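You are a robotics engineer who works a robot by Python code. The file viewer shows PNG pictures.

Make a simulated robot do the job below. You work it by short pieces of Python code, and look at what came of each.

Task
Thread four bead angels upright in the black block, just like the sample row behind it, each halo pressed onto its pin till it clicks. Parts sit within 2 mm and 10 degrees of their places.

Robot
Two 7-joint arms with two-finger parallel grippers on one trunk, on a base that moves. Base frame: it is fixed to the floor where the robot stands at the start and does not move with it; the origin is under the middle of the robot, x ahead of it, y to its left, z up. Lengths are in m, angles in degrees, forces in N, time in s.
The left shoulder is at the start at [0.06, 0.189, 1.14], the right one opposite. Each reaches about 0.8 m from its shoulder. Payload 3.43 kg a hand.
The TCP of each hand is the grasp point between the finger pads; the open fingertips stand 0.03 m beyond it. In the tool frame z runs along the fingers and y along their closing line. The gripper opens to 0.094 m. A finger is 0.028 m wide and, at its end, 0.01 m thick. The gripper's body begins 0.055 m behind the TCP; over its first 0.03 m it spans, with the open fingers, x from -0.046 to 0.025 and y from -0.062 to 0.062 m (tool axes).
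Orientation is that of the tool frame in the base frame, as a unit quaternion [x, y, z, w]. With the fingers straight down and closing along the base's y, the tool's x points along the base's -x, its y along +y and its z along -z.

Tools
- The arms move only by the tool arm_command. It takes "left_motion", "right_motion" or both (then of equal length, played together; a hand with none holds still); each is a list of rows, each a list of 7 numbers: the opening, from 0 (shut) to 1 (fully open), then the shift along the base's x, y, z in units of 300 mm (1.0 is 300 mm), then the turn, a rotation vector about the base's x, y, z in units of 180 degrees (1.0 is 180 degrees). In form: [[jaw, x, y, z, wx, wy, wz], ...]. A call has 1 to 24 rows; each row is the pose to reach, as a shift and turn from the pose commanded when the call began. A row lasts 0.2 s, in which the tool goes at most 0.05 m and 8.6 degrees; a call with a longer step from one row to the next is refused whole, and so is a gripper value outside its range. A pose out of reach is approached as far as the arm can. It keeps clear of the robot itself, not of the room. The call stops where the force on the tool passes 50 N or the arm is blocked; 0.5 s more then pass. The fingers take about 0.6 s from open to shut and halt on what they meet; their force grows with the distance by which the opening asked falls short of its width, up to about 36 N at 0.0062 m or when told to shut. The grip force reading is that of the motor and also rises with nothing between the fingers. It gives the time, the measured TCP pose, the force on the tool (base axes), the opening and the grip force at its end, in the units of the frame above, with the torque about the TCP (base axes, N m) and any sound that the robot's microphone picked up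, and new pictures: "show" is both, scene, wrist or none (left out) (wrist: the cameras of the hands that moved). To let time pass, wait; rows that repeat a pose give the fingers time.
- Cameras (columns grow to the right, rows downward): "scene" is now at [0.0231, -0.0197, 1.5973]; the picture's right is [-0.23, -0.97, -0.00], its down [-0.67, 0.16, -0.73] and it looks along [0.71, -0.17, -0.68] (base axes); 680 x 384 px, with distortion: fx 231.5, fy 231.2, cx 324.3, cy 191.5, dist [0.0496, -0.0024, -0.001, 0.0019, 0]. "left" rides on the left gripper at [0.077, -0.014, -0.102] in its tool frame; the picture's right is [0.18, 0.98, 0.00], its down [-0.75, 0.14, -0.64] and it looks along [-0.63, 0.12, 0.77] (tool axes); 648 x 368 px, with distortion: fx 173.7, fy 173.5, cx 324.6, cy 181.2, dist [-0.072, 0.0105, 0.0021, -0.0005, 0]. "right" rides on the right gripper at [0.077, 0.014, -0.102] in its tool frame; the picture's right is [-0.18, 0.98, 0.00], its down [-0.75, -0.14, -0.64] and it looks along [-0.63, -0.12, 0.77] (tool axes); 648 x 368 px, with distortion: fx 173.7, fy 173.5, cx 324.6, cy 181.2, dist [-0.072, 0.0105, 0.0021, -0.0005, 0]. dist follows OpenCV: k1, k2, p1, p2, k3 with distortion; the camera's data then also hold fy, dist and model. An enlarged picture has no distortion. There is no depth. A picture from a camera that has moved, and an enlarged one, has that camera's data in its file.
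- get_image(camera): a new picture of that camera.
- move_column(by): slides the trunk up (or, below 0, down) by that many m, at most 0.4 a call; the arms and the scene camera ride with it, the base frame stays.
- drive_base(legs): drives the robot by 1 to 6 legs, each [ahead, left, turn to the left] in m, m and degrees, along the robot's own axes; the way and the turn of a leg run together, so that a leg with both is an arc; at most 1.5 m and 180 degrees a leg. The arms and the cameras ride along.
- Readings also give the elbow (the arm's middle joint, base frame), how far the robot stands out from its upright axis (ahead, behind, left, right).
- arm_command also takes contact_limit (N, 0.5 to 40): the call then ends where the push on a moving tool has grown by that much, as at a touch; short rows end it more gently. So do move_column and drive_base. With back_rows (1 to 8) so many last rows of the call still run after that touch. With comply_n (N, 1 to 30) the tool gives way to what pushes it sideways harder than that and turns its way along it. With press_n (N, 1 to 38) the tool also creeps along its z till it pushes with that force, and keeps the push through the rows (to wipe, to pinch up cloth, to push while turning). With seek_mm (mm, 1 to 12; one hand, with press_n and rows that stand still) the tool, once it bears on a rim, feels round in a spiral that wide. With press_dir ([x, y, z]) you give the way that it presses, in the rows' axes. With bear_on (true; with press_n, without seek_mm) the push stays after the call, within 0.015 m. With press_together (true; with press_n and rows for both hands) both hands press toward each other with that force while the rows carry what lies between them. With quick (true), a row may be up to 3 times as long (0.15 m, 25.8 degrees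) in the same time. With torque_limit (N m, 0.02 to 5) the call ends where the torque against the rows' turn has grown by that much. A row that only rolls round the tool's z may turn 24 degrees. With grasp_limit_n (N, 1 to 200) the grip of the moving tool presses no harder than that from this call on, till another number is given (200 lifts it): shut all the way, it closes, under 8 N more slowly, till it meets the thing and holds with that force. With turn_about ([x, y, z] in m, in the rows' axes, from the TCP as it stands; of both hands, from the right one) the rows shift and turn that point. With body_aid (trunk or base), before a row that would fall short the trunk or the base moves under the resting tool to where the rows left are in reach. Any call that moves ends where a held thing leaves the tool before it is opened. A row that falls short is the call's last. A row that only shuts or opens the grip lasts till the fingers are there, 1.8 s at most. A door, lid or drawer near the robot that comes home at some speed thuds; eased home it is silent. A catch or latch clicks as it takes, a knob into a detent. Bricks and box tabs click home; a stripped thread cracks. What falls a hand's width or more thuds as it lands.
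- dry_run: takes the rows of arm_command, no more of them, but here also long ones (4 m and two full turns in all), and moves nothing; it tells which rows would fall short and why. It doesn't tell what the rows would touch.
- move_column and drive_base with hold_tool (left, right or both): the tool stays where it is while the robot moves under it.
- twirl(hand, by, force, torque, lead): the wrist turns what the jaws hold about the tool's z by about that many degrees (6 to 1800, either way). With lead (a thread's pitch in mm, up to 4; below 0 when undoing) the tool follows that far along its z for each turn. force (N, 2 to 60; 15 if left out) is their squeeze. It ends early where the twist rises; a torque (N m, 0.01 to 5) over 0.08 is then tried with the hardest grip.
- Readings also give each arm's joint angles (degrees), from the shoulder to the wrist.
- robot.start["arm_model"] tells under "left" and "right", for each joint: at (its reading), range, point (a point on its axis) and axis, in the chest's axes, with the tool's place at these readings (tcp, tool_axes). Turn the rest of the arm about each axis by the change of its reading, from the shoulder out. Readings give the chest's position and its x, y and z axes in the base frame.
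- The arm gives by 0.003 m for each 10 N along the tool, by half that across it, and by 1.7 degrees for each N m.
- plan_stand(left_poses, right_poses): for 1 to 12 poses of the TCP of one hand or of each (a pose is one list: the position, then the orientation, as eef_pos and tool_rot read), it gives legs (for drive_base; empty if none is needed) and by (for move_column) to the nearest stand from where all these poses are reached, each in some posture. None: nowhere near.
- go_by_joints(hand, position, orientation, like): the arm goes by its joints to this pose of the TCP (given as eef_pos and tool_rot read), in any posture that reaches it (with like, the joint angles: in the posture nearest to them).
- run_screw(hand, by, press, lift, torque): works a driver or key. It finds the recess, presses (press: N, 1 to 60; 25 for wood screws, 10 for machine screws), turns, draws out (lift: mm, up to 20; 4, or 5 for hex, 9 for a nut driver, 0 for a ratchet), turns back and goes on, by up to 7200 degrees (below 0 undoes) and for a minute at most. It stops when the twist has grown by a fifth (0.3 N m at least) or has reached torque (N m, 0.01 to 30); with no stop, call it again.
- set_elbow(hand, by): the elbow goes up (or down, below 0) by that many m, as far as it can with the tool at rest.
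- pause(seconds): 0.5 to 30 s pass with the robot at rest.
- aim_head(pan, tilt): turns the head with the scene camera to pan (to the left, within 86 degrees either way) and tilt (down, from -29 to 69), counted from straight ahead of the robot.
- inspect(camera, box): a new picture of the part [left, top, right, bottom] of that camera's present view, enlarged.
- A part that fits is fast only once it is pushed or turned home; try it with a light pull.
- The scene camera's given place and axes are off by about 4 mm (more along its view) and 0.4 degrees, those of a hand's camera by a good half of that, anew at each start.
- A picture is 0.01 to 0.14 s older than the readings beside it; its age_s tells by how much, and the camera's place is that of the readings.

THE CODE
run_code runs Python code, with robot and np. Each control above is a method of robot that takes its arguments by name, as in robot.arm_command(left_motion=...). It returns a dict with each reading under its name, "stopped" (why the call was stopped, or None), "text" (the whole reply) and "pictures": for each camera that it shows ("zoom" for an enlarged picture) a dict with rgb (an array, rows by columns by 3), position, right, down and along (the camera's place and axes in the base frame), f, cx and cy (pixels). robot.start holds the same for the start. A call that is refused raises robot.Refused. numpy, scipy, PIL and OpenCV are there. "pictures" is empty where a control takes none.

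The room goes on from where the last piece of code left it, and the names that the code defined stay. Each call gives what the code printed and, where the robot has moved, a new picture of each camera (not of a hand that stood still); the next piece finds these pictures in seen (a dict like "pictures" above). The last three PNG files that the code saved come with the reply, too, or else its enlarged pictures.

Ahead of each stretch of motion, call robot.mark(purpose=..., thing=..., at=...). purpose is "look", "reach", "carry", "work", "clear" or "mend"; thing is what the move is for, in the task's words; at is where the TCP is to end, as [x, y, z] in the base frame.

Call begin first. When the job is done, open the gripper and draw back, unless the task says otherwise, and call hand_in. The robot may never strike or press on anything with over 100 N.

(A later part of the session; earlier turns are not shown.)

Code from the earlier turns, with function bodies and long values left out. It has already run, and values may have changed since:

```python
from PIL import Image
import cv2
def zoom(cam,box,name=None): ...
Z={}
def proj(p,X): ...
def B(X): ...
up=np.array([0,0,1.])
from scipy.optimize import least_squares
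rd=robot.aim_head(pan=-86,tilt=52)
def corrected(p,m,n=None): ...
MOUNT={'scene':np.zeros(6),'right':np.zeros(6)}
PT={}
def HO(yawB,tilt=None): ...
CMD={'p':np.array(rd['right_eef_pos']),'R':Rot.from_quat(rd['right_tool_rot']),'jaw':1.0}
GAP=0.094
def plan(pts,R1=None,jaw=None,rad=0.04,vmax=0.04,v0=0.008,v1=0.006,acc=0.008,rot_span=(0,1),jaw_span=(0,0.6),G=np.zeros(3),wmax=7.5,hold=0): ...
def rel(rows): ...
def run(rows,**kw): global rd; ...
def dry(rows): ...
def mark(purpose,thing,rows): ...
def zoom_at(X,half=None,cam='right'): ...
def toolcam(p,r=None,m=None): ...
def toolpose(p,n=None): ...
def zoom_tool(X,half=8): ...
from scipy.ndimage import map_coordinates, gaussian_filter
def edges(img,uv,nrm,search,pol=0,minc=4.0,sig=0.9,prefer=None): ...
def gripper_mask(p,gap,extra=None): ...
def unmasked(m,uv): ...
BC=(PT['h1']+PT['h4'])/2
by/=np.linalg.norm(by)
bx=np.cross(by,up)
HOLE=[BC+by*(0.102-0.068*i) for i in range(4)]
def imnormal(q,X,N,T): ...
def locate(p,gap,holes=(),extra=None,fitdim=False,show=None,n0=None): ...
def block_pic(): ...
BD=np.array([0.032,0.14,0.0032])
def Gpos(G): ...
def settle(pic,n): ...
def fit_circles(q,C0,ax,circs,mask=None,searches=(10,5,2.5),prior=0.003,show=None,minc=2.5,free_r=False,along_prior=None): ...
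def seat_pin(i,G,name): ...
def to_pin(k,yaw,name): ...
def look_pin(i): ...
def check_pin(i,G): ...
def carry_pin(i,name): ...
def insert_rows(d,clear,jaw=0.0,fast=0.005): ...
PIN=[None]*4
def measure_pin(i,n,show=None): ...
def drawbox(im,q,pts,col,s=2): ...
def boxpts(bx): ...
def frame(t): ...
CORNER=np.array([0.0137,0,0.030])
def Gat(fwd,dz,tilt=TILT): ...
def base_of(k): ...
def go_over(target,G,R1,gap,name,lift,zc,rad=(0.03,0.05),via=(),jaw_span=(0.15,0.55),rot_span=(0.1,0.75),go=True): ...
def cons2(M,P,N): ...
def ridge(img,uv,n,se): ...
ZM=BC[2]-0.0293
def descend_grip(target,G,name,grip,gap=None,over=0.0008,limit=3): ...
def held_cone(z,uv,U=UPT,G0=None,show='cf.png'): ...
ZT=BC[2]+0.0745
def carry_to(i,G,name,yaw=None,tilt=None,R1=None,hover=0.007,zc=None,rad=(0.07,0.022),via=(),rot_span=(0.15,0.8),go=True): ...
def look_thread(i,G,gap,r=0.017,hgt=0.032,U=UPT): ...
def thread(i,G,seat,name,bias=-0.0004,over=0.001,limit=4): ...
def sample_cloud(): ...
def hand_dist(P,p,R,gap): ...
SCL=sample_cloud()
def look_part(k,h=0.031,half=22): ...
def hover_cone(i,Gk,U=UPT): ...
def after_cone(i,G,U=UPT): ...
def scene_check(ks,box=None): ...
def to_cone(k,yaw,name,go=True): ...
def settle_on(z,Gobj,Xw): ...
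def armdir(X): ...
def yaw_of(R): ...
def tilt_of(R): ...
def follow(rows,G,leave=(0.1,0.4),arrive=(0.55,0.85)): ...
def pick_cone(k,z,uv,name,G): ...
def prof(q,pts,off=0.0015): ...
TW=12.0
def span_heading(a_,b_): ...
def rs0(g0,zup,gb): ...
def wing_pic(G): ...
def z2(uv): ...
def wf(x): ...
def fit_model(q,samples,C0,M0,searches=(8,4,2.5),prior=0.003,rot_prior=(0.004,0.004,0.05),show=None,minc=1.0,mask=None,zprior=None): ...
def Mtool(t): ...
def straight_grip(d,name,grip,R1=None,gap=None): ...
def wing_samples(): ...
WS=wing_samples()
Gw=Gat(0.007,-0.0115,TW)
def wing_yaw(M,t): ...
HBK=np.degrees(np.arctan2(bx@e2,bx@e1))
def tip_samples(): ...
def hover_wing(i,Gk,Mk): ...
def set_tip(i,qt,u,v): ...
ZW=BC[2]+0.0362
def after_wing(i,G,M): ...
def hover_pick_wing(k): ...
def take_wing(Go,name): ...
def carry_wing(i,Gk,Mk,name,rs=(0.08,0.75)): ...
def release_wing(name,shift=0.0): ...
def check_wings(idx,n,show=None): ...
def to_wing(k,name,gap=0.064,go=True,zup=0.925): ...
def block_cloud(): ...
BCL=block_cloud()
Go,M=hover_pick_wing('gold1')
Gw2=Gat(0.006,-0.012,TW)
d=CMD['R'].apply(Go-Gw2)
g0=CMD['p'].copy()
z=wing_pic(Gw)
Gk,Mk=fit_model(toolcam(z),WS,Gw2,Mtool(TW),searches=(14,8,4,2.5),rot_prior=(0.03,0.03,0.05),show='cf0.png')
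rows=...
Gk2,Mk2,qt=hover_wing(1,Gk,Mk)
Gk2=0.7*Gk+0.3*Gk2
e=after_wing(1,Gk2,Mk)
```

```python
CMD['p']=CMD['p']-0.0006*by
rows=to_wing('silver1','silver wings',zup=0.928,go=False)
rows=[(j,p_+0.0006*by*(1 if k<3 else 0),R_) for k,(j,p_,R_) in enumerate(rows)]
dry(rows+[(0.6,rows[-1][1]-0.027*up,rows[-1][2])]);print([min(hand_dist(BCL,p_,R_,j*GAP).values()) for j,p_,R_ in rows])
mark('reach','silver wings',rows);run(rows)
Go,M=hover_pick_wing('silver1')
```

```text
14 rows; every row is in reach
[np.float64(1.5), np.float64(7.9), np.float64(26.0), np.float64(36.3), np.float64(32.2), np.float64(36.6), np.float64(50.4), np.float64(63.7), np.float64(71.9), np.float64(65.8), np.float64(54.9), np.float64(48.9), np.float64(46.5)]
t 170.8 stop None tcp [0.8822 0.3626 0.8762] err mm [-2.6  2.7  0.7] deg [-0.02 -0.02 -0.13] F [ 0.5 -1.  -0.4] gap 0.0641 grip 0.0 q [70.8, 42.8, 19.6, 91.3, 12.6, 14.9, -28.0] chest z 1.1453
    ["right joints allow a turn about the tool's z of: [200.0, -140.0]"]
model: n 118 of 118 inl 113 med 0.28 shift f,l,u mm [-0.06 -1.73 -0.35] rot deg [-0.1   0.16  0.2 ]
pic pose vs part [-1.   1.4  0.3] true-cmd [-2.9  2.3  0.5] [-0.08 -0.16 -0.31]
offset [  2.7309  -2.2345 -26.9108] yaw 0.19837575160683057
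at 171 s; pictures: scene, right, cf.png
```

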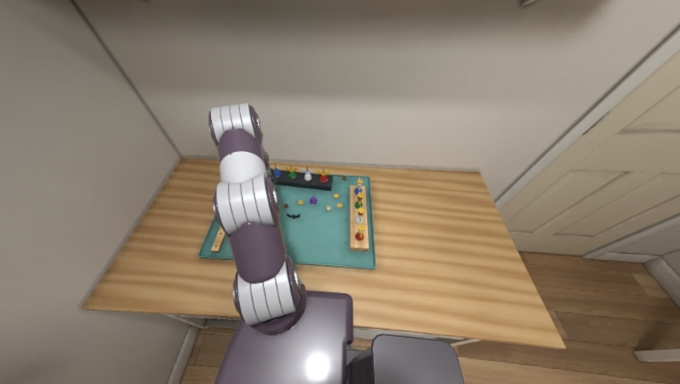

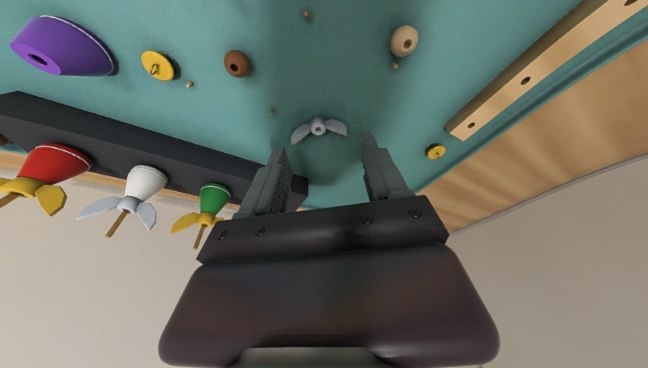

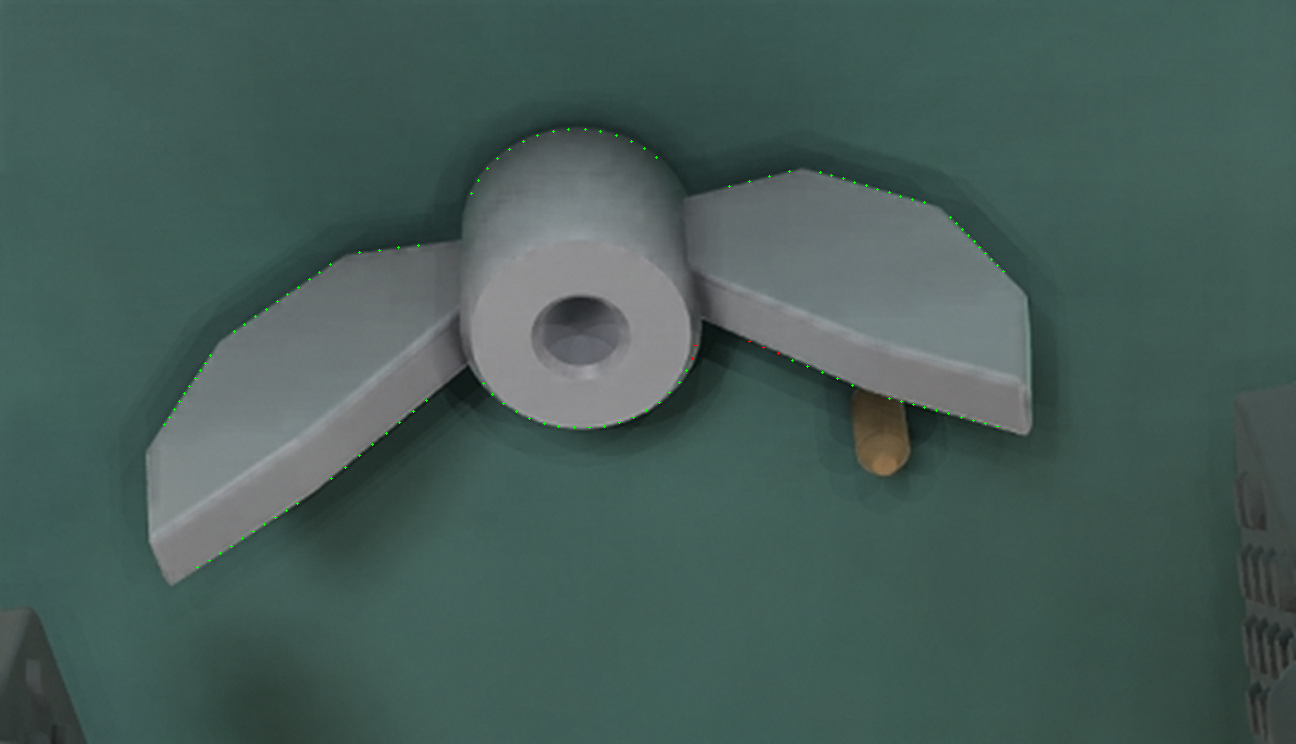

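```python
def straight_grip(d,name,grip,R1=None,gap=None,knee=0.55):
    g0=CMD['p'].copy()
    rows=plan([g0+d*[1,1,1-knee],g0+d],R1,jaw=None if gap is None else gap/GAP,rad=0.006,vmax=0.012,v0=0.005,v1=0.003,acc=0.004,rot_span=(0,0.5),jaw_span=(0.2,0.21))
    rows.append((0.0,rows[-1][1],rows[-1][2]));print('offset',B(d)*1000)
    mark('reach',name,rows); return run(rows,grasp_limit_n=grip)
Gk,Mk=take_wing(Go,'silver wings')
if 0.051<rd['right_finger_gap']<0.055 and carry_wing(0,Gk,Mk,'silver wings',rs=(0.12,0.8)):
    Gk2,Mk2,qt=hover_wing(0,Gk,Mk)
```

```text
every row is in reach
offset [  2.7309  -2.2345 -26.9108]
t 173.3 stop None tcp [0.8853 0.3588 0.8492] err mm [ 0.6 -1.2  0.1] deg [-0.3   0.34  0.05] F [0.4 0.7 0.4] gap 0.0533 grip 9.2 q [71.3, 46.8, 20.5, 88.3, 13.9, 13.4, -29.8] chest z 1.1453
    ["right joints allow a turn about the tool's z of: [210.0, -140.0]"]
model: n 118 of 118 inl 112 med 0.31 shift f,l,u mm [ 0.17  0.16 -0.85] rot deg [ 0.77 -0.46  0.15]
13 every row is in reach
t 176.2 stop None tcp [1.0034 0.3415 0.9646] err mm [ 0.1 -1.4 -0.5] deg [0.17 0.1  0.19] F [-0.   0.9 -0.6] gap 0.0533 grip 9.3 q [74.3, 54.6, 4.3, 65.0, -5.5, 44.8, 23.5] chest z 1.1453
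    ["right joints allow a turn about the tool's z of: [140.0, -190.0]"]
locate: n [13, 62, 18, 12, 0] med 0.06 inl 92 corr [ 1.33 -3.85 -2.93] [-1.1  0.6 -0.2] 
true-cmd [ 4.  -6.8 -3.1] [0.15 0.02 0.1 ]
model: n 116 of 118 inl 102 med 0.32 shift f,l,u mm [ 0.46 -0.09 -0.69] rot deg [-0.18 -0.32 -0.1 ]
wing up [-0.0139 -0.012   0.9998] yaw vs block -0.0003476192180928383
hole axis at tip level projects to 386.2363641425335 180.75270074880507
at 176 s; pictures: scene, right, cf0.png, cf.png, tip.png
```

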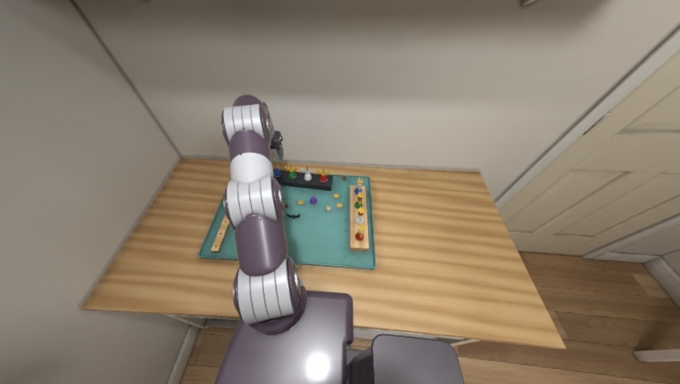

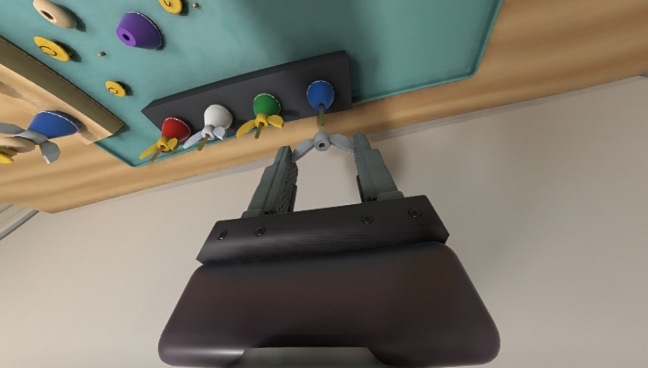

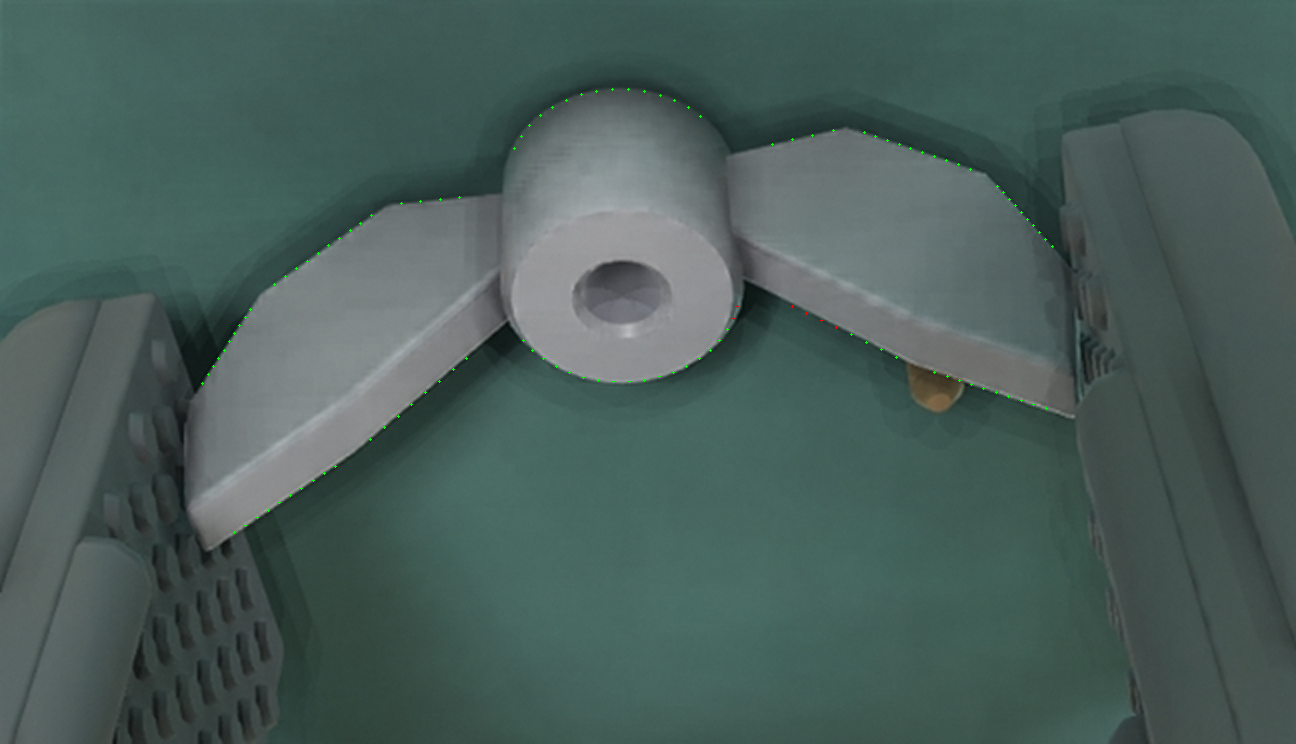

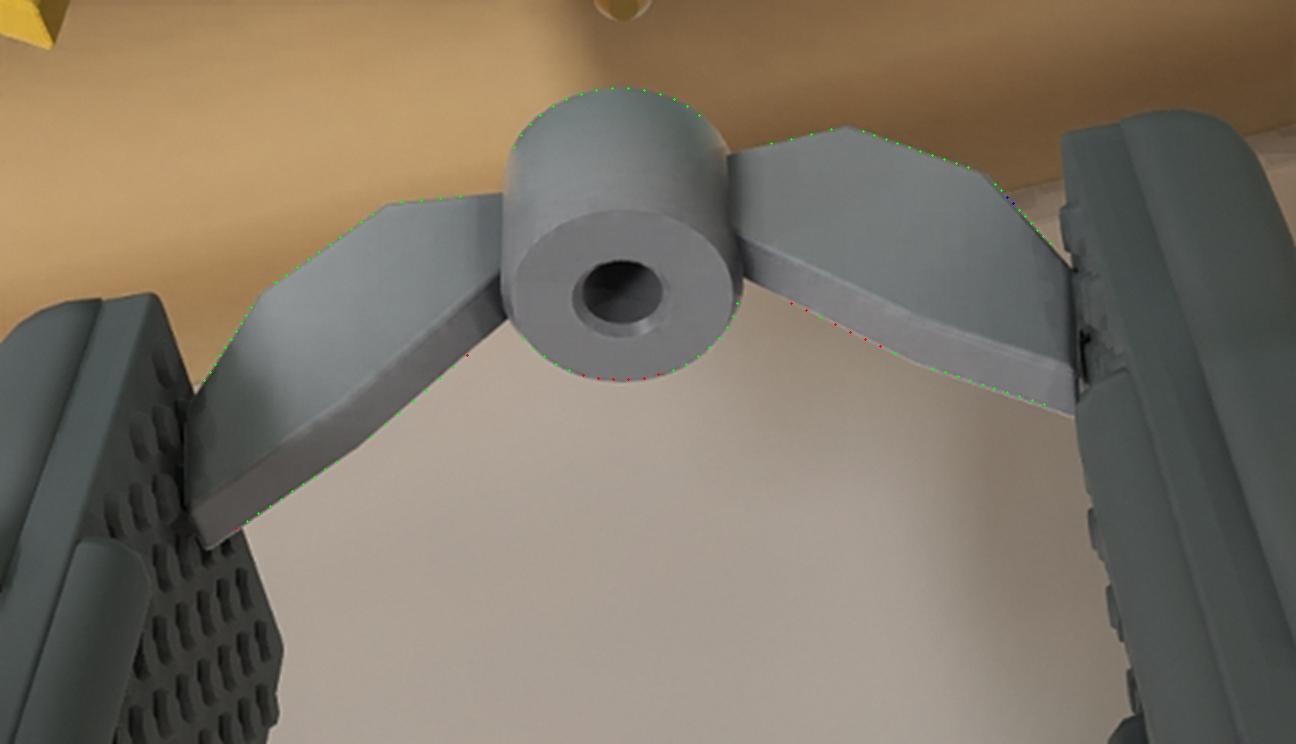

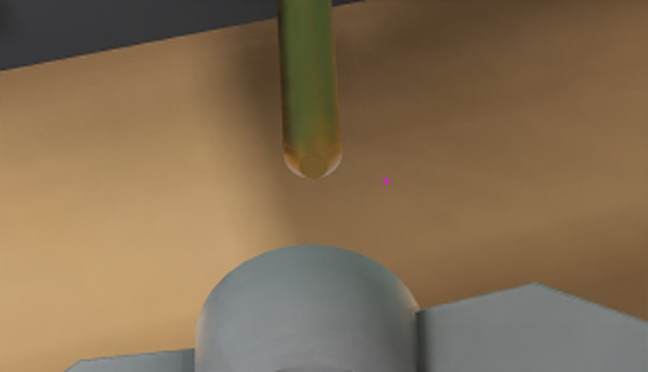

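```python
pic=block_pic()
ex=[[(Gk[0]-0.03,Gk[0]+0.028),(-0.028,0.028),(Gk[2]-0.038,Gk[2]+0.008)]]
n=locate(pic,0.053,extra=ex,show='loc.png')
```

```text
locate: n [14, 63, 17, 12, 0] med 0.05 inl 92 corr [ 1.28 -3.82 -2.91] [-1.1  0.5 -0.2]
at 176 s; pictures: loc.png
```

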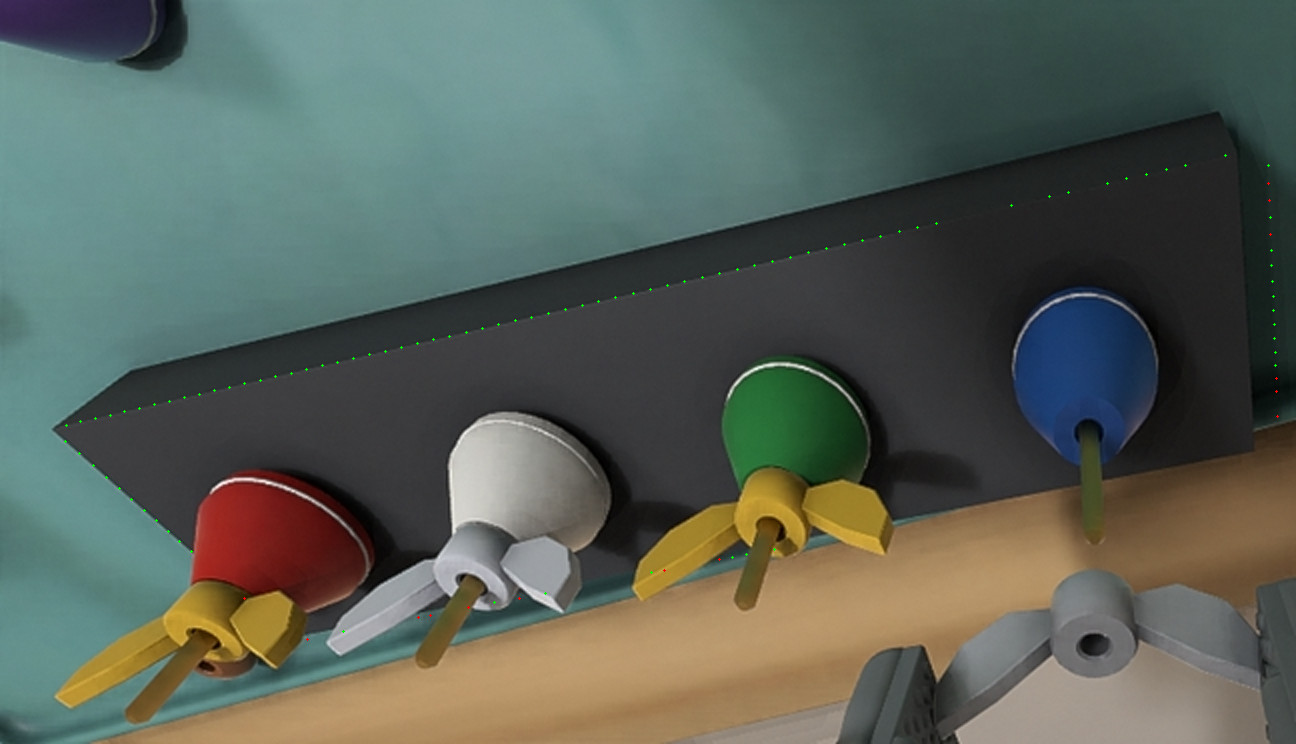

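```python
def block_samples(D,holes):
    w,l,rh=D;X=[];N=[];K=[];T=[]
    for t in np.linspace(-0.97,0.97,70):
        X+=[BC+w*bx+t*l*by,BC-w*bx+t*l*by];N+=[bx,-bx];K+=[0,1];T+=[by,by]
    for t in np.linspace(-0.9,0.9,24):
        X+=[BC+t*w*bx+l*by,BC+t*w*bx-l*by];N+=[by,-by];K+=[2,3];T+=[bx,bx]
    for i in holes:
        for t in np.linspace(0,2*np.pi,16,endpoint=False):
            n=np.cos(t)*bx+np.sin(t)*by;X.append(HOLE[i]+rh*n);N.append(n);K.append(4);T.append(np.cross(up,n))
    return np.array(X),np.array(N),np.array(K)
def locate(p,gap,holes=(),extra=None,fitdim=False,show=None,n0=None):
    rgb=gaussian_filter(p['rgb'].astype(float),(0.5,0.5,0));lum=rgb.mean(2);g=np.log(lum+12)*60
    ch=np.hypot(rgb[...,0]-rgb[...,1],rgb[...,1]-rgb[...,2])/(lum+20);g2=0.6*g+120*np.minimum(ch,0.45)
    m=gripper_mask(p,gap,None);x=np.r_[np.zeros(6) if n0 is None else n0,BD];sc=p['f']/300
    for it,search in enumerate((6*sc,3*sc,2.5)):
        q=corrected(p,MOUNT['right'],x[:6]);X,N,K=block_samples(x[6:],holes)
        uv,n=imnormal(q,X,N,np.cross(up,N));cam=q['position']
        facing=((cam-X)*N).sum(1)>0;pol=np.where(facing&(K<4),-1,1);sil=~facing&(K<4)
        o1,k1,_=edges(g,uv,n*pol[:,None],search,1,1.2,prefer=search);o2,k2,_=edges(g2,uv,n*pol[:,None],search,1,2.5,prefer=search)
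        use=sil&(it<2);off=np.where(use,o2,o1)*pol;ok=np.where(use,k2,k1&(k2|~sil))
        inside=uv+(off-3)[:,None]*n;chi=map_coordinates(ch,[inside[:,1],inside[:,0]],order=1,mode='nearest');li=map_coordinates(lum,[inside[:,1],inside[:,0]],order=1,mode='nearest')
        ok&=unmasked(m,uv)&(((X-cam)@q['along'])>0.03)&~(facing&(K>1)&(K<4))&(((chi<0.16)&(li<110))|(K==4))
        tg=uv+off[:,None]*n
        def f(x):
            Xs=block_samples(x[6:],holes)[0][ok]
            r=((proj(corrected(p,MOUNT['right'],x[:6]),Xs)-tg[ok])*n[ok]).sum(1)/0.5
            return np.r_[r,x[:3]/0.0007,x[3:6]/0.0015,(x[6:]-BD)/(0.002 if fitdim else 1e-6)]
        s=least_squares(f,x,x_scale=0.001,loss='cauchy',f_scale=1.5);x=s.x
    r=s.fun[:ok.sum()]*0.5
    print('locate: n',[int((ok&(K==k)).sum()) for k in range(5)],'med',round(float(np.median(np.abs(r))),2),'inl',int((np.abs(r)<1).sum()),'corr',np.round(B(x[:3])*1000,2),np.round(B(x[3:6])*1000,1))
    if show:
        im=cv2.resize(p['rgb'],None,fx=2,fy=2,interpolation=cv2.INTER_CUBIC).copy()
        for (u,v),rr in zip(proj(corrected(p,MOUNT['right'],x[:6]),block_samples(x[6:],holes)[0][ok]),r): cv2.circle(im,(int(2*u+1),int(2*v+1)),1,(0,255,0) if abs(rr)<1 else (255,0,0),-1)
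        Image.fromarray(im).save(show)
    return x[:6]
locate(Z['f3'],0.003,holes=(0,1,2));locate(Z['j1'],0.014)
n=locate(pic,0.053,show='loc.png');settle(pic,n)
zt=zoom_at([np.r_[HOLE[0][:2],ZT]],9);qt=corrected(zt,MOUNT['right'],n);print(proj(qt,np.r_[HOLE[0][:2],ZT]))
Image.fromarray(zt['rgb']).save('tip.png')
```

```text
locate: n [60, 70, 24, 24, 48] med 0.06 inl 223 corr [ 0.4   2.06 -0.93] [ 2.  -1.   1.1]
locate: n [52, 70, 5, 18, 0] med 0.04 inl 144 corr [ 1.48  0.4  -0.64] [1.2 1.7 0.7]
locate: n [26, 61, 4, 12, 0] med 0.03 inl 101 corr [-0.14  0.25  1.4 ] [ 1.  -1.6  0.6]
true-cmd [-1.3  4.4  4.5] [ 0.12 -0.13  0.04]
[322.4279 171.5449]
at 176 s; pictures: loc.png, tip.png
```

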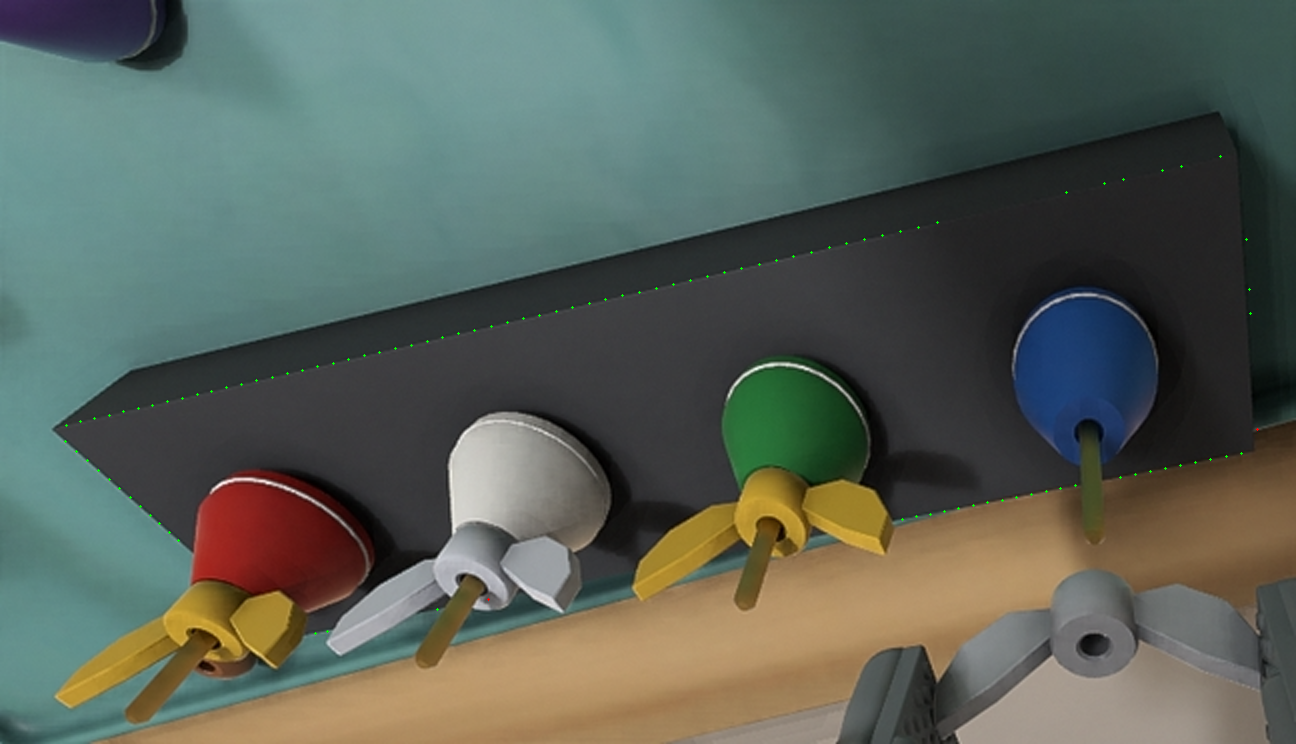

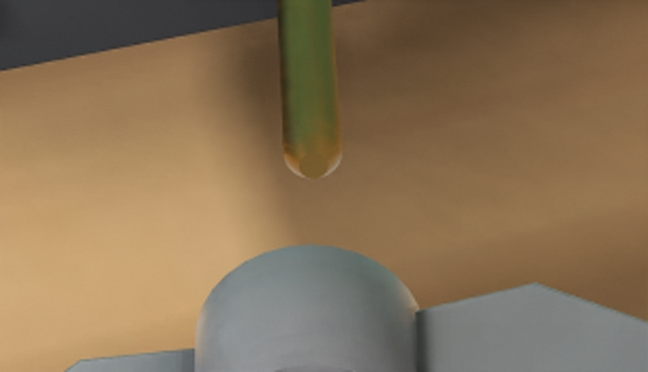

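```python
set_tip(0,qt,314,166)
PIN[0]=PIN[0]+0.0002*by
Gk2=0.7*Gk+0.3*Gk2
thread(0,Gk2,ZW,'silver wings',bias=-0.0005,over=-0.0003,limit=3)
e=after_wing(0,Gk2,Mk)
```

```text
tip rel hole [-0.5748 -0.4337 74.5   ]
13 rows [ -4.0629   1.9994 -51.1996]
t 179.3 stop None tcp [1.0001 0.3432 0.9159] err mm [-2.   0.7  0.6] deg [-0.2   0.08  0.03] F [1.1 0.5 2.7] gap 0.0533 grip 9.4 q [74.0, 58.2, 6.9, 64.7, -6.4, 38.8, 24.8] chest z 1.1453
    ["right joints allow a turn about the tool's z of: [140.0, -190.0]"]
locate: n [17, 70, 2, 12, 0] med 0.04 inl 99 corr [ 0.34 -0.05 -0.16] [ 0.9 -0.1 -1.3]
true-cmd [-0.1  0.9  0.1] [-0.1   0.01 -0.02]
model: n 113 of 118 inl 108 med 0.32 shift f,l,u mm [ 0.31 -0.04 -0.52] rot deg [ 0.47 -0.01  0.39]
wing up [-0.0115 -0.0241  0.9996] yaw vs block 0.5160901028321431 wing - hole [-0.8893  0.4947 36.0501]
at 179 s; pictures: scene, right, cf.png
```

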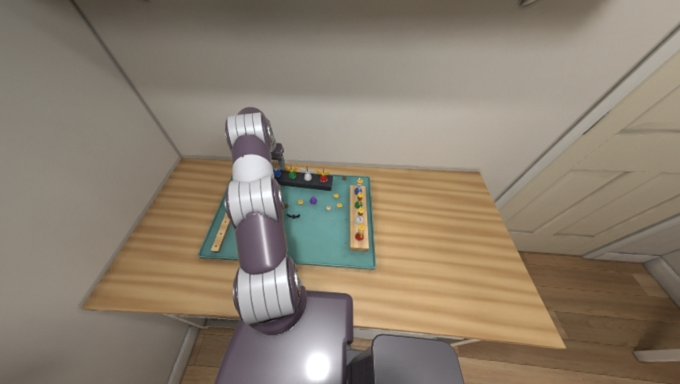

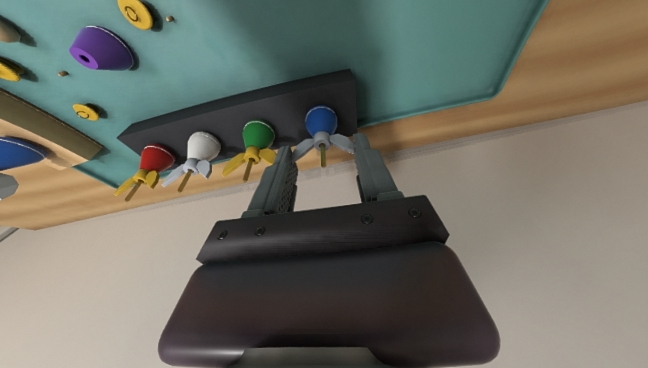

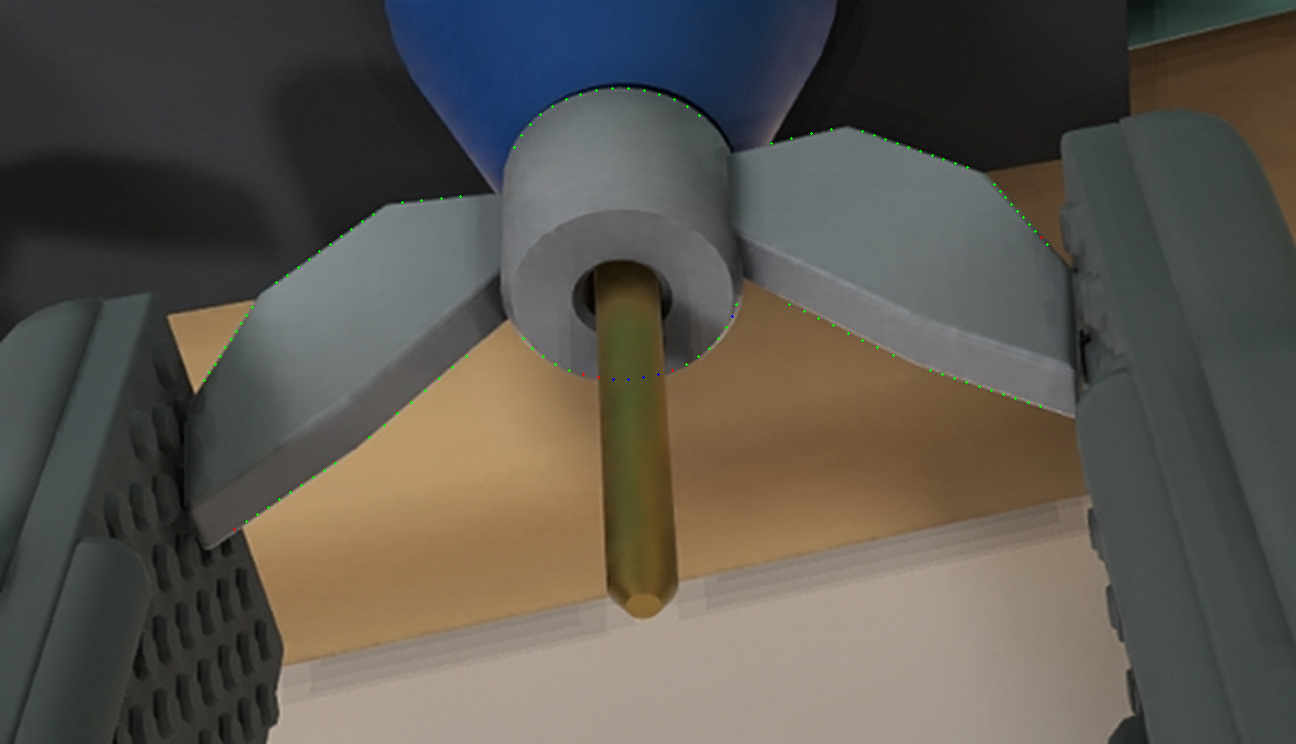

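```python
rows=[(0.0576/GAP,CMD['p']+0.001*up,CMD['R'])];mark('clear','silver wings',rows);run(rows)
n=look_thread(0,Gk2,0.058);check_wings([0,1],n)
TH=14.0;Fh,Uh=frame(TH);Gh=Gat(0.005,-0.0035,TH)
def to_small(k,name,G,R1,gap,zup=0.928,hover=0.024,go=True,zclear=0.912,zc=0.90):
    gb=base_of(k)+0.0005*up;g0=Gpos(G);L=(zup-g0[2])+np.linalg.norm((gb-g0)[:2])+zc-gb[2]-hover-0.03;s0=max(0.02,(zclear-g0[2])/L)
    rows=plan([np.r_[g0[:2],zup],np.r_[gb[:2],zc],gb+hover*up],R1,jaw=gap/GAP,G=G,rad=[0.024,0.05],vmax=0.036,v0=0.006,v1=0.004,acc=0.006,rot_span=(s0,0.8),jaw_span=(s0+0.08,s0+0.081))
    txt=robot.dry_run(right_motion=rel(rows+[(rows[-1][0],rows[-1][1]-hover*up,R1)]))['text'];print(len(rows),txt[:300])
    print('clear',[float(min(hand_dist(np.r_[BCL,SCL],p_,R_,j*GAP).values())) for j,p_,R_ in rows+[(rows[-1][0],rows[-1][1]-hover*up,R1)]])
    if go and 'every row' in txt: mark('reach',name,rows); run(rows)
    return rows
rows=to_small('light1','light head',Gh,HO(armdir(PT['light1']),TH),0.029,zup=0.935)
def small_pic(G): return zoom_tool([G+0.022*Uh,G-0.006*Uh],14)
Z['h5']=small_pic(Gh-0.024*Uh)
Image.fromarray(Z['h5']['rgb']).resize((1296,744),Image.BICUBIC).save('w.png')
```

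```text
t 179.8 stop None tcp [0.9992 0.3423 0.9148] err mm [-2.8 -1.  -1.6] deg [-0.12  0.19  0.05] F [ 0.5  0.3 -0.2] gap 0.0581 grip 0.1 q [73.9, 58.3, 6.9, 64.7, -6.5, 38.9, 24.9] chest z 1.1453
    ["right joints allow a turn about the tool's z of: [140.0, -190.0]"]
locate: n [21, 70, 3, 11, 0] med 0.05 inl 100 corr [ 0.45  0.36 -1.01] [ 1.5 -0.1  1.1]
true-cmd [ 0.2  0.1 -2.1] [-0.08  0.02 -0.  ]
model: n 114 of 118 inl 100 med 0.45 shift f,l,u mm [ 0.48  0.29 -0.18] rot deg [0.35 0.06 0.53]
  wing 0 offset [ 0.5  0.3 35.8] yaw 0.5
model: n 75 of 118 inl 72 med 0.24 shift f,l,u mm [ 0.66 -0.19  0.5 ] rot deg [0.59 0.25 0.55]
  wing 1 offset [ 0.6 -0.2 36.5] yaw 0.5
14 every row is in reach
clear [2.4, 9.0, 27.4, 33.4, 39.1, 61.1, 89.1, 119.9, 141.8, 151.5, 151.8, 149.4, 148.0, 147.6, 144.1]
t 183.2 stop None tcp [0.7913 0.3868 0.865 ] err mm [-3.1  0.1 -0.2] deg [-0.26  0.23  0.01] F [0.5 0.8 0.8] gap 0.0295 grip 0.1 q [61.1, 35.5, 25.9, 106.9, 3.1, -2.0, -3.2] chest z 1.1473
    ["right joints allow a turn about the tool's z of: [330.0, -330.0]"]
at 183 s; pictures: scene, right, w.png
```

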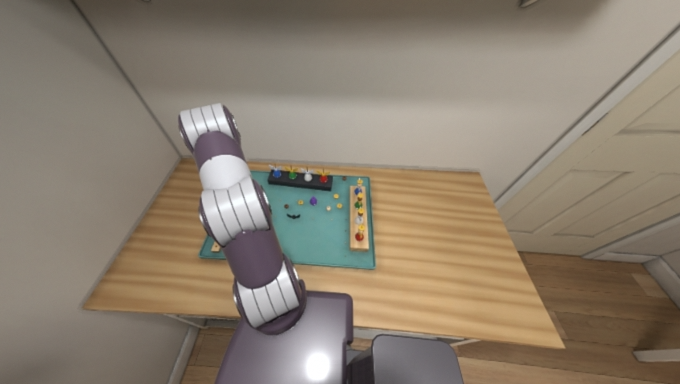

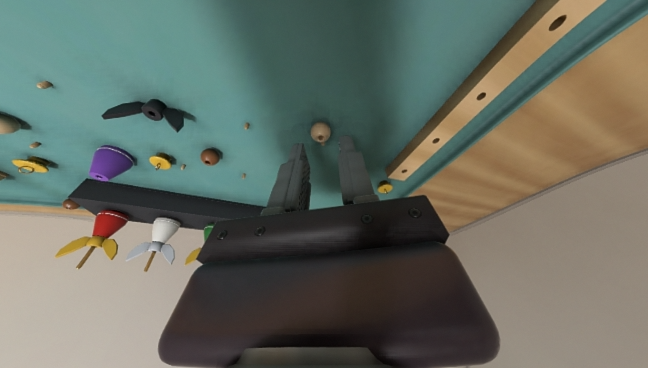

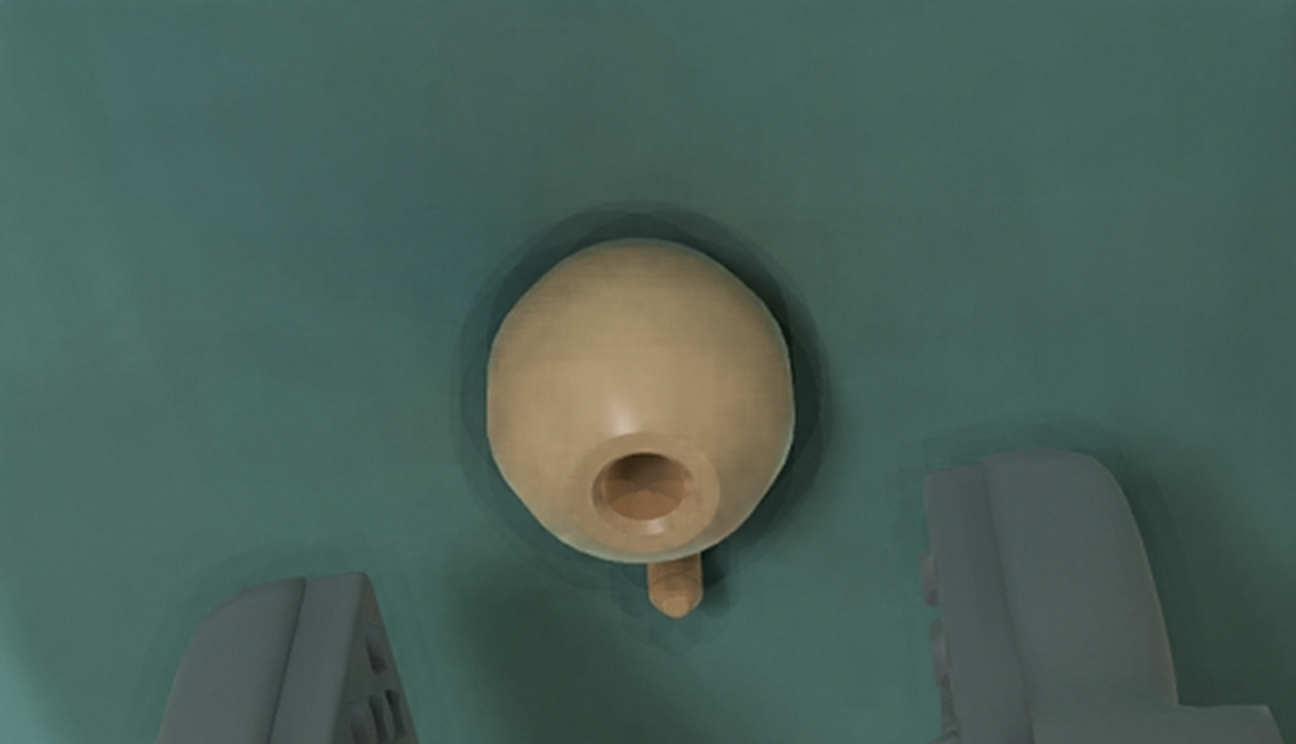

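```python
def head_samples(q,C0,M0,r=0.009,hc=0.008,skip_side=0.0):
    v=M0.T@(q['position']-(C0+hc*M0[:,2]));D=np.linalg.norm(v);v/=D
    a_=np.cross(v,[0,1,0]);a_/=np.linalg.norm(a_);b_=np.cross(v,a_);X=[];N=[];T=[]
    for t in np.linspace(0,2*np.pi,72,endpoint=False):
        nn=np.cos(t)*a_+np.sin(t)*b_
        if abs(nn[1])>1-skip_side: continue
        X.append(np.array([0,0,hc])+r*r/D*v+r*np.sqrt(1-(r/D)**2)*nn);N.append(nn);T.append(np.cross(v,nn))
    for t in np.radians(np.linspace(125,235,12)):
        nn=np.array([np.cos(t),np.sin(t),0]);X.append(0.003*nn+[0,0,0.016]);N.append(nn);T.append(np.cross([0,0,1],nn))
    return np.array(X),np.array(N),np.array(T)
def upframe(R): 
    Uo=R.inv().apply(up);Fo=np.cross([0,1,0],Uo);Fo/=np.linalg.norm(Fo);return np.array([Fo,np.cross(Uo,Fo),Uo]).T
def hover_pick_head(k,z,show='cf.png'):
    p,R=toolpose(z);Mo=upframe(R);Xw=base_of(k)+0.0006*up;q=toolcam(z);C0=R.inv().apply(Xw-p)
    for zp in (0.0008,1):
        Go,M=fit_model(q,head_samples(q,C0,Mo),C0,Mo,searches=(25,12,6,2.5),rot_prior=(0.002,0.002,0.001),show=show,zprior=zp)
        if zp<1: G1=Go
    settle_on(z,G1,Xw);return G1
Go=hover_pick_head('light1',Z['h5'])
```

```text
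model: n 84 of 84 inl 75 med 0.38 shift f,l,u mm [-4.81  0.92  5.65] rot deg [ 0.01  0.76 -0.  ]
model: n 84 of 84 inl 75 med 0.38 shift f,l,u mm [-4.82  0.92  5.66] rot deg [ 0.01  0.76 -0.  ]
pic pose vs part [ 4.7  1.5 -5.6] true-cmd [ 2.7  1.7 -6.2] [-0.29  0.29  0.1 ]
at 183 s; pictures: cf.png
```

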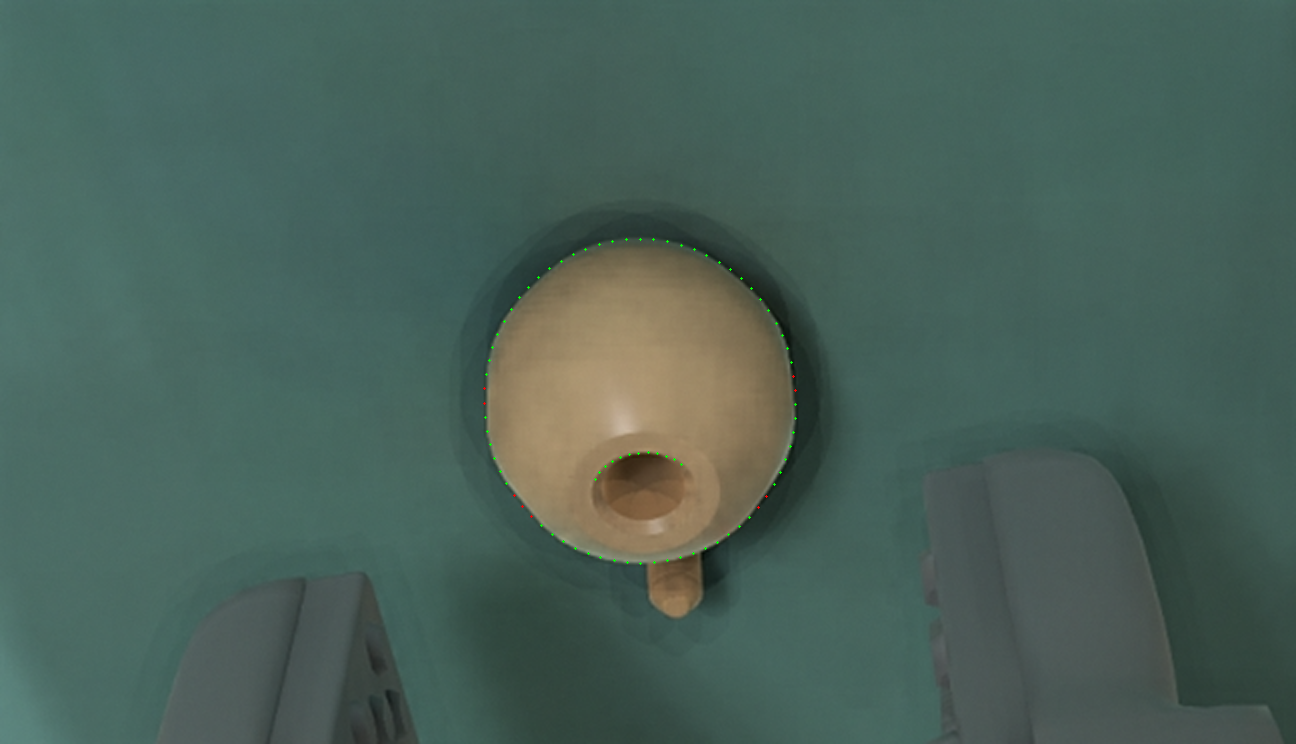

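```python
Z['h6']=zoom('right',[50,140,290,280]);n=locate(Z['h6'],0.029,show='loc.png');settle(Z['h6'],n)
q=corrected(Z['h5'],MOUNT['right'],n)
M0=CMD['R'].as_matrix()@upframe(CMD['R'])
def head_samples(q,C0,M0,r=0.0094,hc=0.0085,skip_side=0.0,top=None):
    v=M0.T@(q['position']-(C0+hc*M0[:,2]));D=np.linalg.norm(v);v/=D
    a_=np.cross(v,[0,1,0]);a_/=np.linalg.norm(a_);b_=np.cross(v,a_);X=[];N=[];T=[]
    for t in np.linspace(0,2*np.pi,72,endpoint=False):
        nn=np.cos(t)*a_+np.sin(t)*b_
        if abs(nn[1])>1-skip_side: continue
        X.append(np.array([0,0,hc])+r*r/D*v+r*np.sqrt(1-(r/D)**2)*nn);N.append(nn);T.append(np.cross(v,nn))
    for t in np.radians(np.linspace(125,235,12)):
        nn=np.array([np.cos(t),np.sin(t),0]);X.append(0.003*nn+[0,0,top or 2*hc]);N.append(nn);T.append(np.cross([0,0,1],nn))
    return np.array(X),np.array(N),np.array(T)
C0=base_of('light1')+0.0006*up
for r_,hc in [(0.0093,0.0083),(0.0094,0.0083),(0.0094,0.0085),(0.0095,0.0085)]:
    C,M=fit_model(q,head_samples(q,C0,M0,r_,hc),C0,M0,searches=(25,12,6,2.5),rot_prior=(0.0001,0.0001,0.0001),prior=0.02);print(r_,hc,B(C))
```

```text
locate: n [9, 39, 0, 14, 0] med 0.05 inl 62 corr [0.92 0.42 0.11] [1.3 0.3 0.3]
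true-cmd [-3.8 -1.   5.8] [0.08 0.02 0.02]
model: n 84 of 84 inl 73 med 0.4 shift f,l,u mm [-0.41  0.5   1.23] rot deg [ 0.  0. -0.]
0.0093 0.0083 [0.7929 0.3865 0.8066]
model: n 84 of 84 inl 75 med 0.44 shift f,l,u mm [ 0.68  0.32 -0.19] rot deg [ 0.  0. -0.]
0.0094 0.0083 [0.7939 0.3869 0.8052]
model: n 84 of 84 inl 73 med 0.45 shift f,l,u mm [ 0.69  0.32 -0.47] rot deg [ 0. -0. -0.]
0.0094 0.0085 [0.7939 0.3869 0.8049]
model: n 84 of 84 inl 72 med 0.39 shift f,l,u mm [ 1.75  0.14 -1.86] rot deg [ 0. -0. -0.]
0.0095 0.0085 [0.795  0.3872 0.8035]
at 183 s; pictures: loc.png
```

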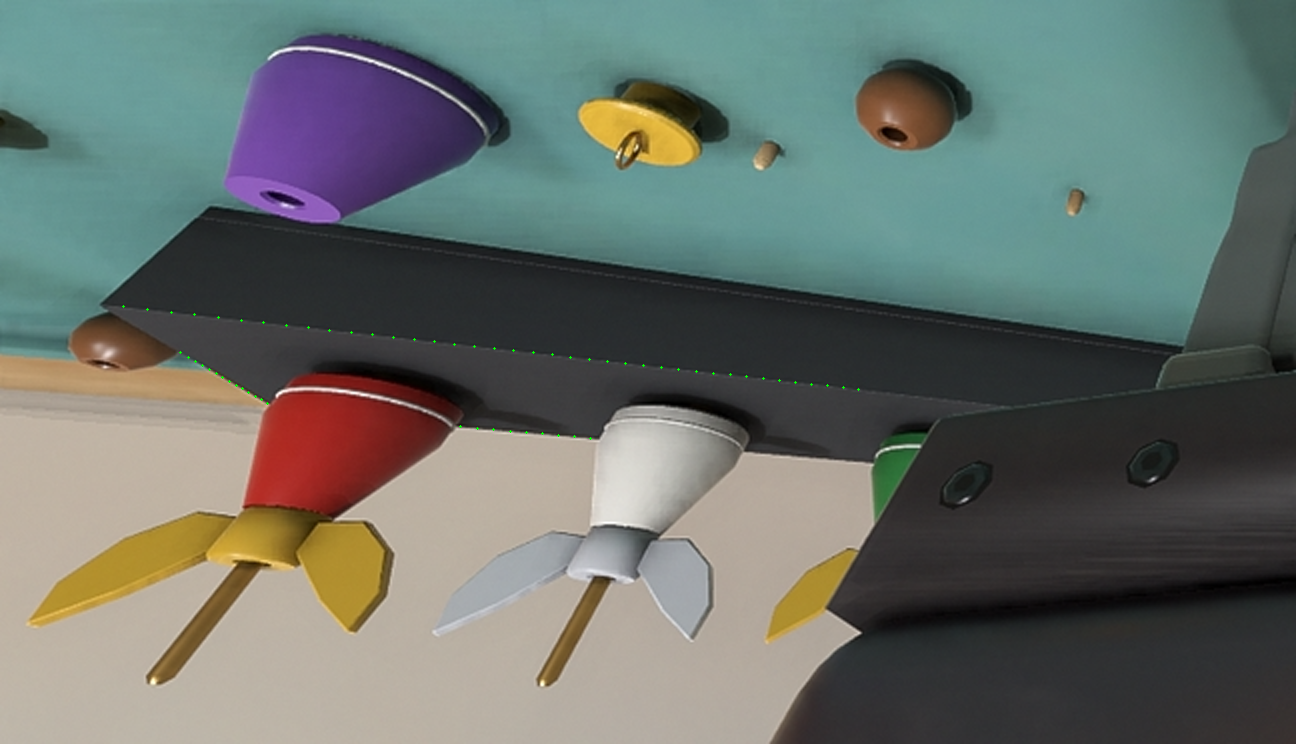

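```python
HR,HC=0.00937,0.0083;ZM2=ZM+0.0006
def slide(q,C,U,level,mid):
    o=q['position'];c_=C+mid*U;t=((level+mid*U-o)@U)/((c_-o)@U);return o+t*(c_-o)-mid*U
def fit_head(q,C0,M0,skip=0.0,show=None,se=(25,12,6,2.5),tilt=0.0001):
    C,M=fit_model(q,head_samples(q,C0,M0,HR,HC,skip),C0,M0,searches=se,rot_prior=(tilt,tilt,0.0001),prior=0.01,show=show)
    C=C+HC*M[:,2]-HC*M0[:,2]
    return slide(q,C,M0[:,2],C0,HC),M
def loc_here(gap,show=None):
    p=robot.get_image(camera='right')['pictures']['right'];q=corrected(p,MOUNT['right'])
    X=block_samples(BD,())[0];c_=X-q['position'];zc=c_@q['along']
    X=X[(zc>0.04)&(np.abs(c_@q['right'])<2.0*zc)&(np.abs(c_@q['down'])<1.1*zc)];uv=proj(q,X)
    uv=uv[(uv[:,0]>45)&(uv[:,0]<605)&(uv[:,1]>0)&(uv[:,1]<360)];uv=uv[unmasked(gripper_mask(p,gap),uv)]
    pic=zoom('right',[int(uv[:,0].min()-6),int(max(0,uv[:,1].min()-6)),int(uv[:,0].max()+6),int(uv[:,1].max()+6)])
    n=locate(pic,gap,show=show);settle(pic,n);return n
def head_on_mat(k,G,skip=0.0,show='cf.png',se=(25,12,6,2.5)):
    z=small_pic(G);p,R=CMD['p'],CMD['R'];Mo=upframe(R)
    Go,M=fit_head(toolcam(z),R.inv().apply(np.r_[PT[k][:2],ZM2]-p),Mo,skip,show,se)
    X=p+R.apply(Go);print(k,'at',B(X),'map diff',np.round(B(X-PT[k])[:2]*1000,1));PT[k]=np.r_[X[:2],PT[k][2]];return Go,Mo
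Go,Mo=head_on_mat('light1',Gh-0.024*Uh,show=None)
straight_grip(CMD['R'].apply(Go-Gh),'light head',10)
n=loc_here(0.018)
Gk,Mk=head_on_mat('light1',Gh,skip=0.12);print('fwd',(Gk-CORNER)@Fh,'dz',(Gk-CORNER)@Uh,'y',Gk[1])
```

```text
model: n 84 of 84 inl 74 med 0.42 shift f,l,u mm [0.35 0.37 0.24] rot deg [ 0.  0. -0.]
light1 at [0.7938 0.3868 0.8054] map diff [0.3 0.6]
offset [  1.5443  -0.0772 -23.4546]
t 185.4 stop None tcp [0.7944 0.3875 0.8427] err mm [-0.4  0.1  1.4] deg [-0.   -0.2   0.12] F [-0.2 -0.2 -0.4] gap 0.0177 grip 10.0 q [61.4, 38.9, 27.5, 104.0, -0.4, -4.3, 0.0] chest z 1.1473
    ["right joints allow a turn about the tool's z of: [330.0, -330.0]"]
locate: n [9, 32, 0, 16, 0] med 0.05 inl 57 corr [0.89 0.28 0.16] [0.6 0.5 0.2]
true-cmd [ 2.  -0.9  0.6] [ 0.12 -0.15 -0.01]
model: n 62 of 62 inl 54 med 0.45 shift f,l,u mm [ 1.   -1.65  0.36] rot deg [0. 0. 0.]
light1 at [0.7958 0.386  0.8054] map diff [ 2.  -0.8]
fwd 0.004883198516924557 dz -0.0041272017483545325 y 7.13501739077965e-06
at 185 s; pictures: scene, right, cf.png
```

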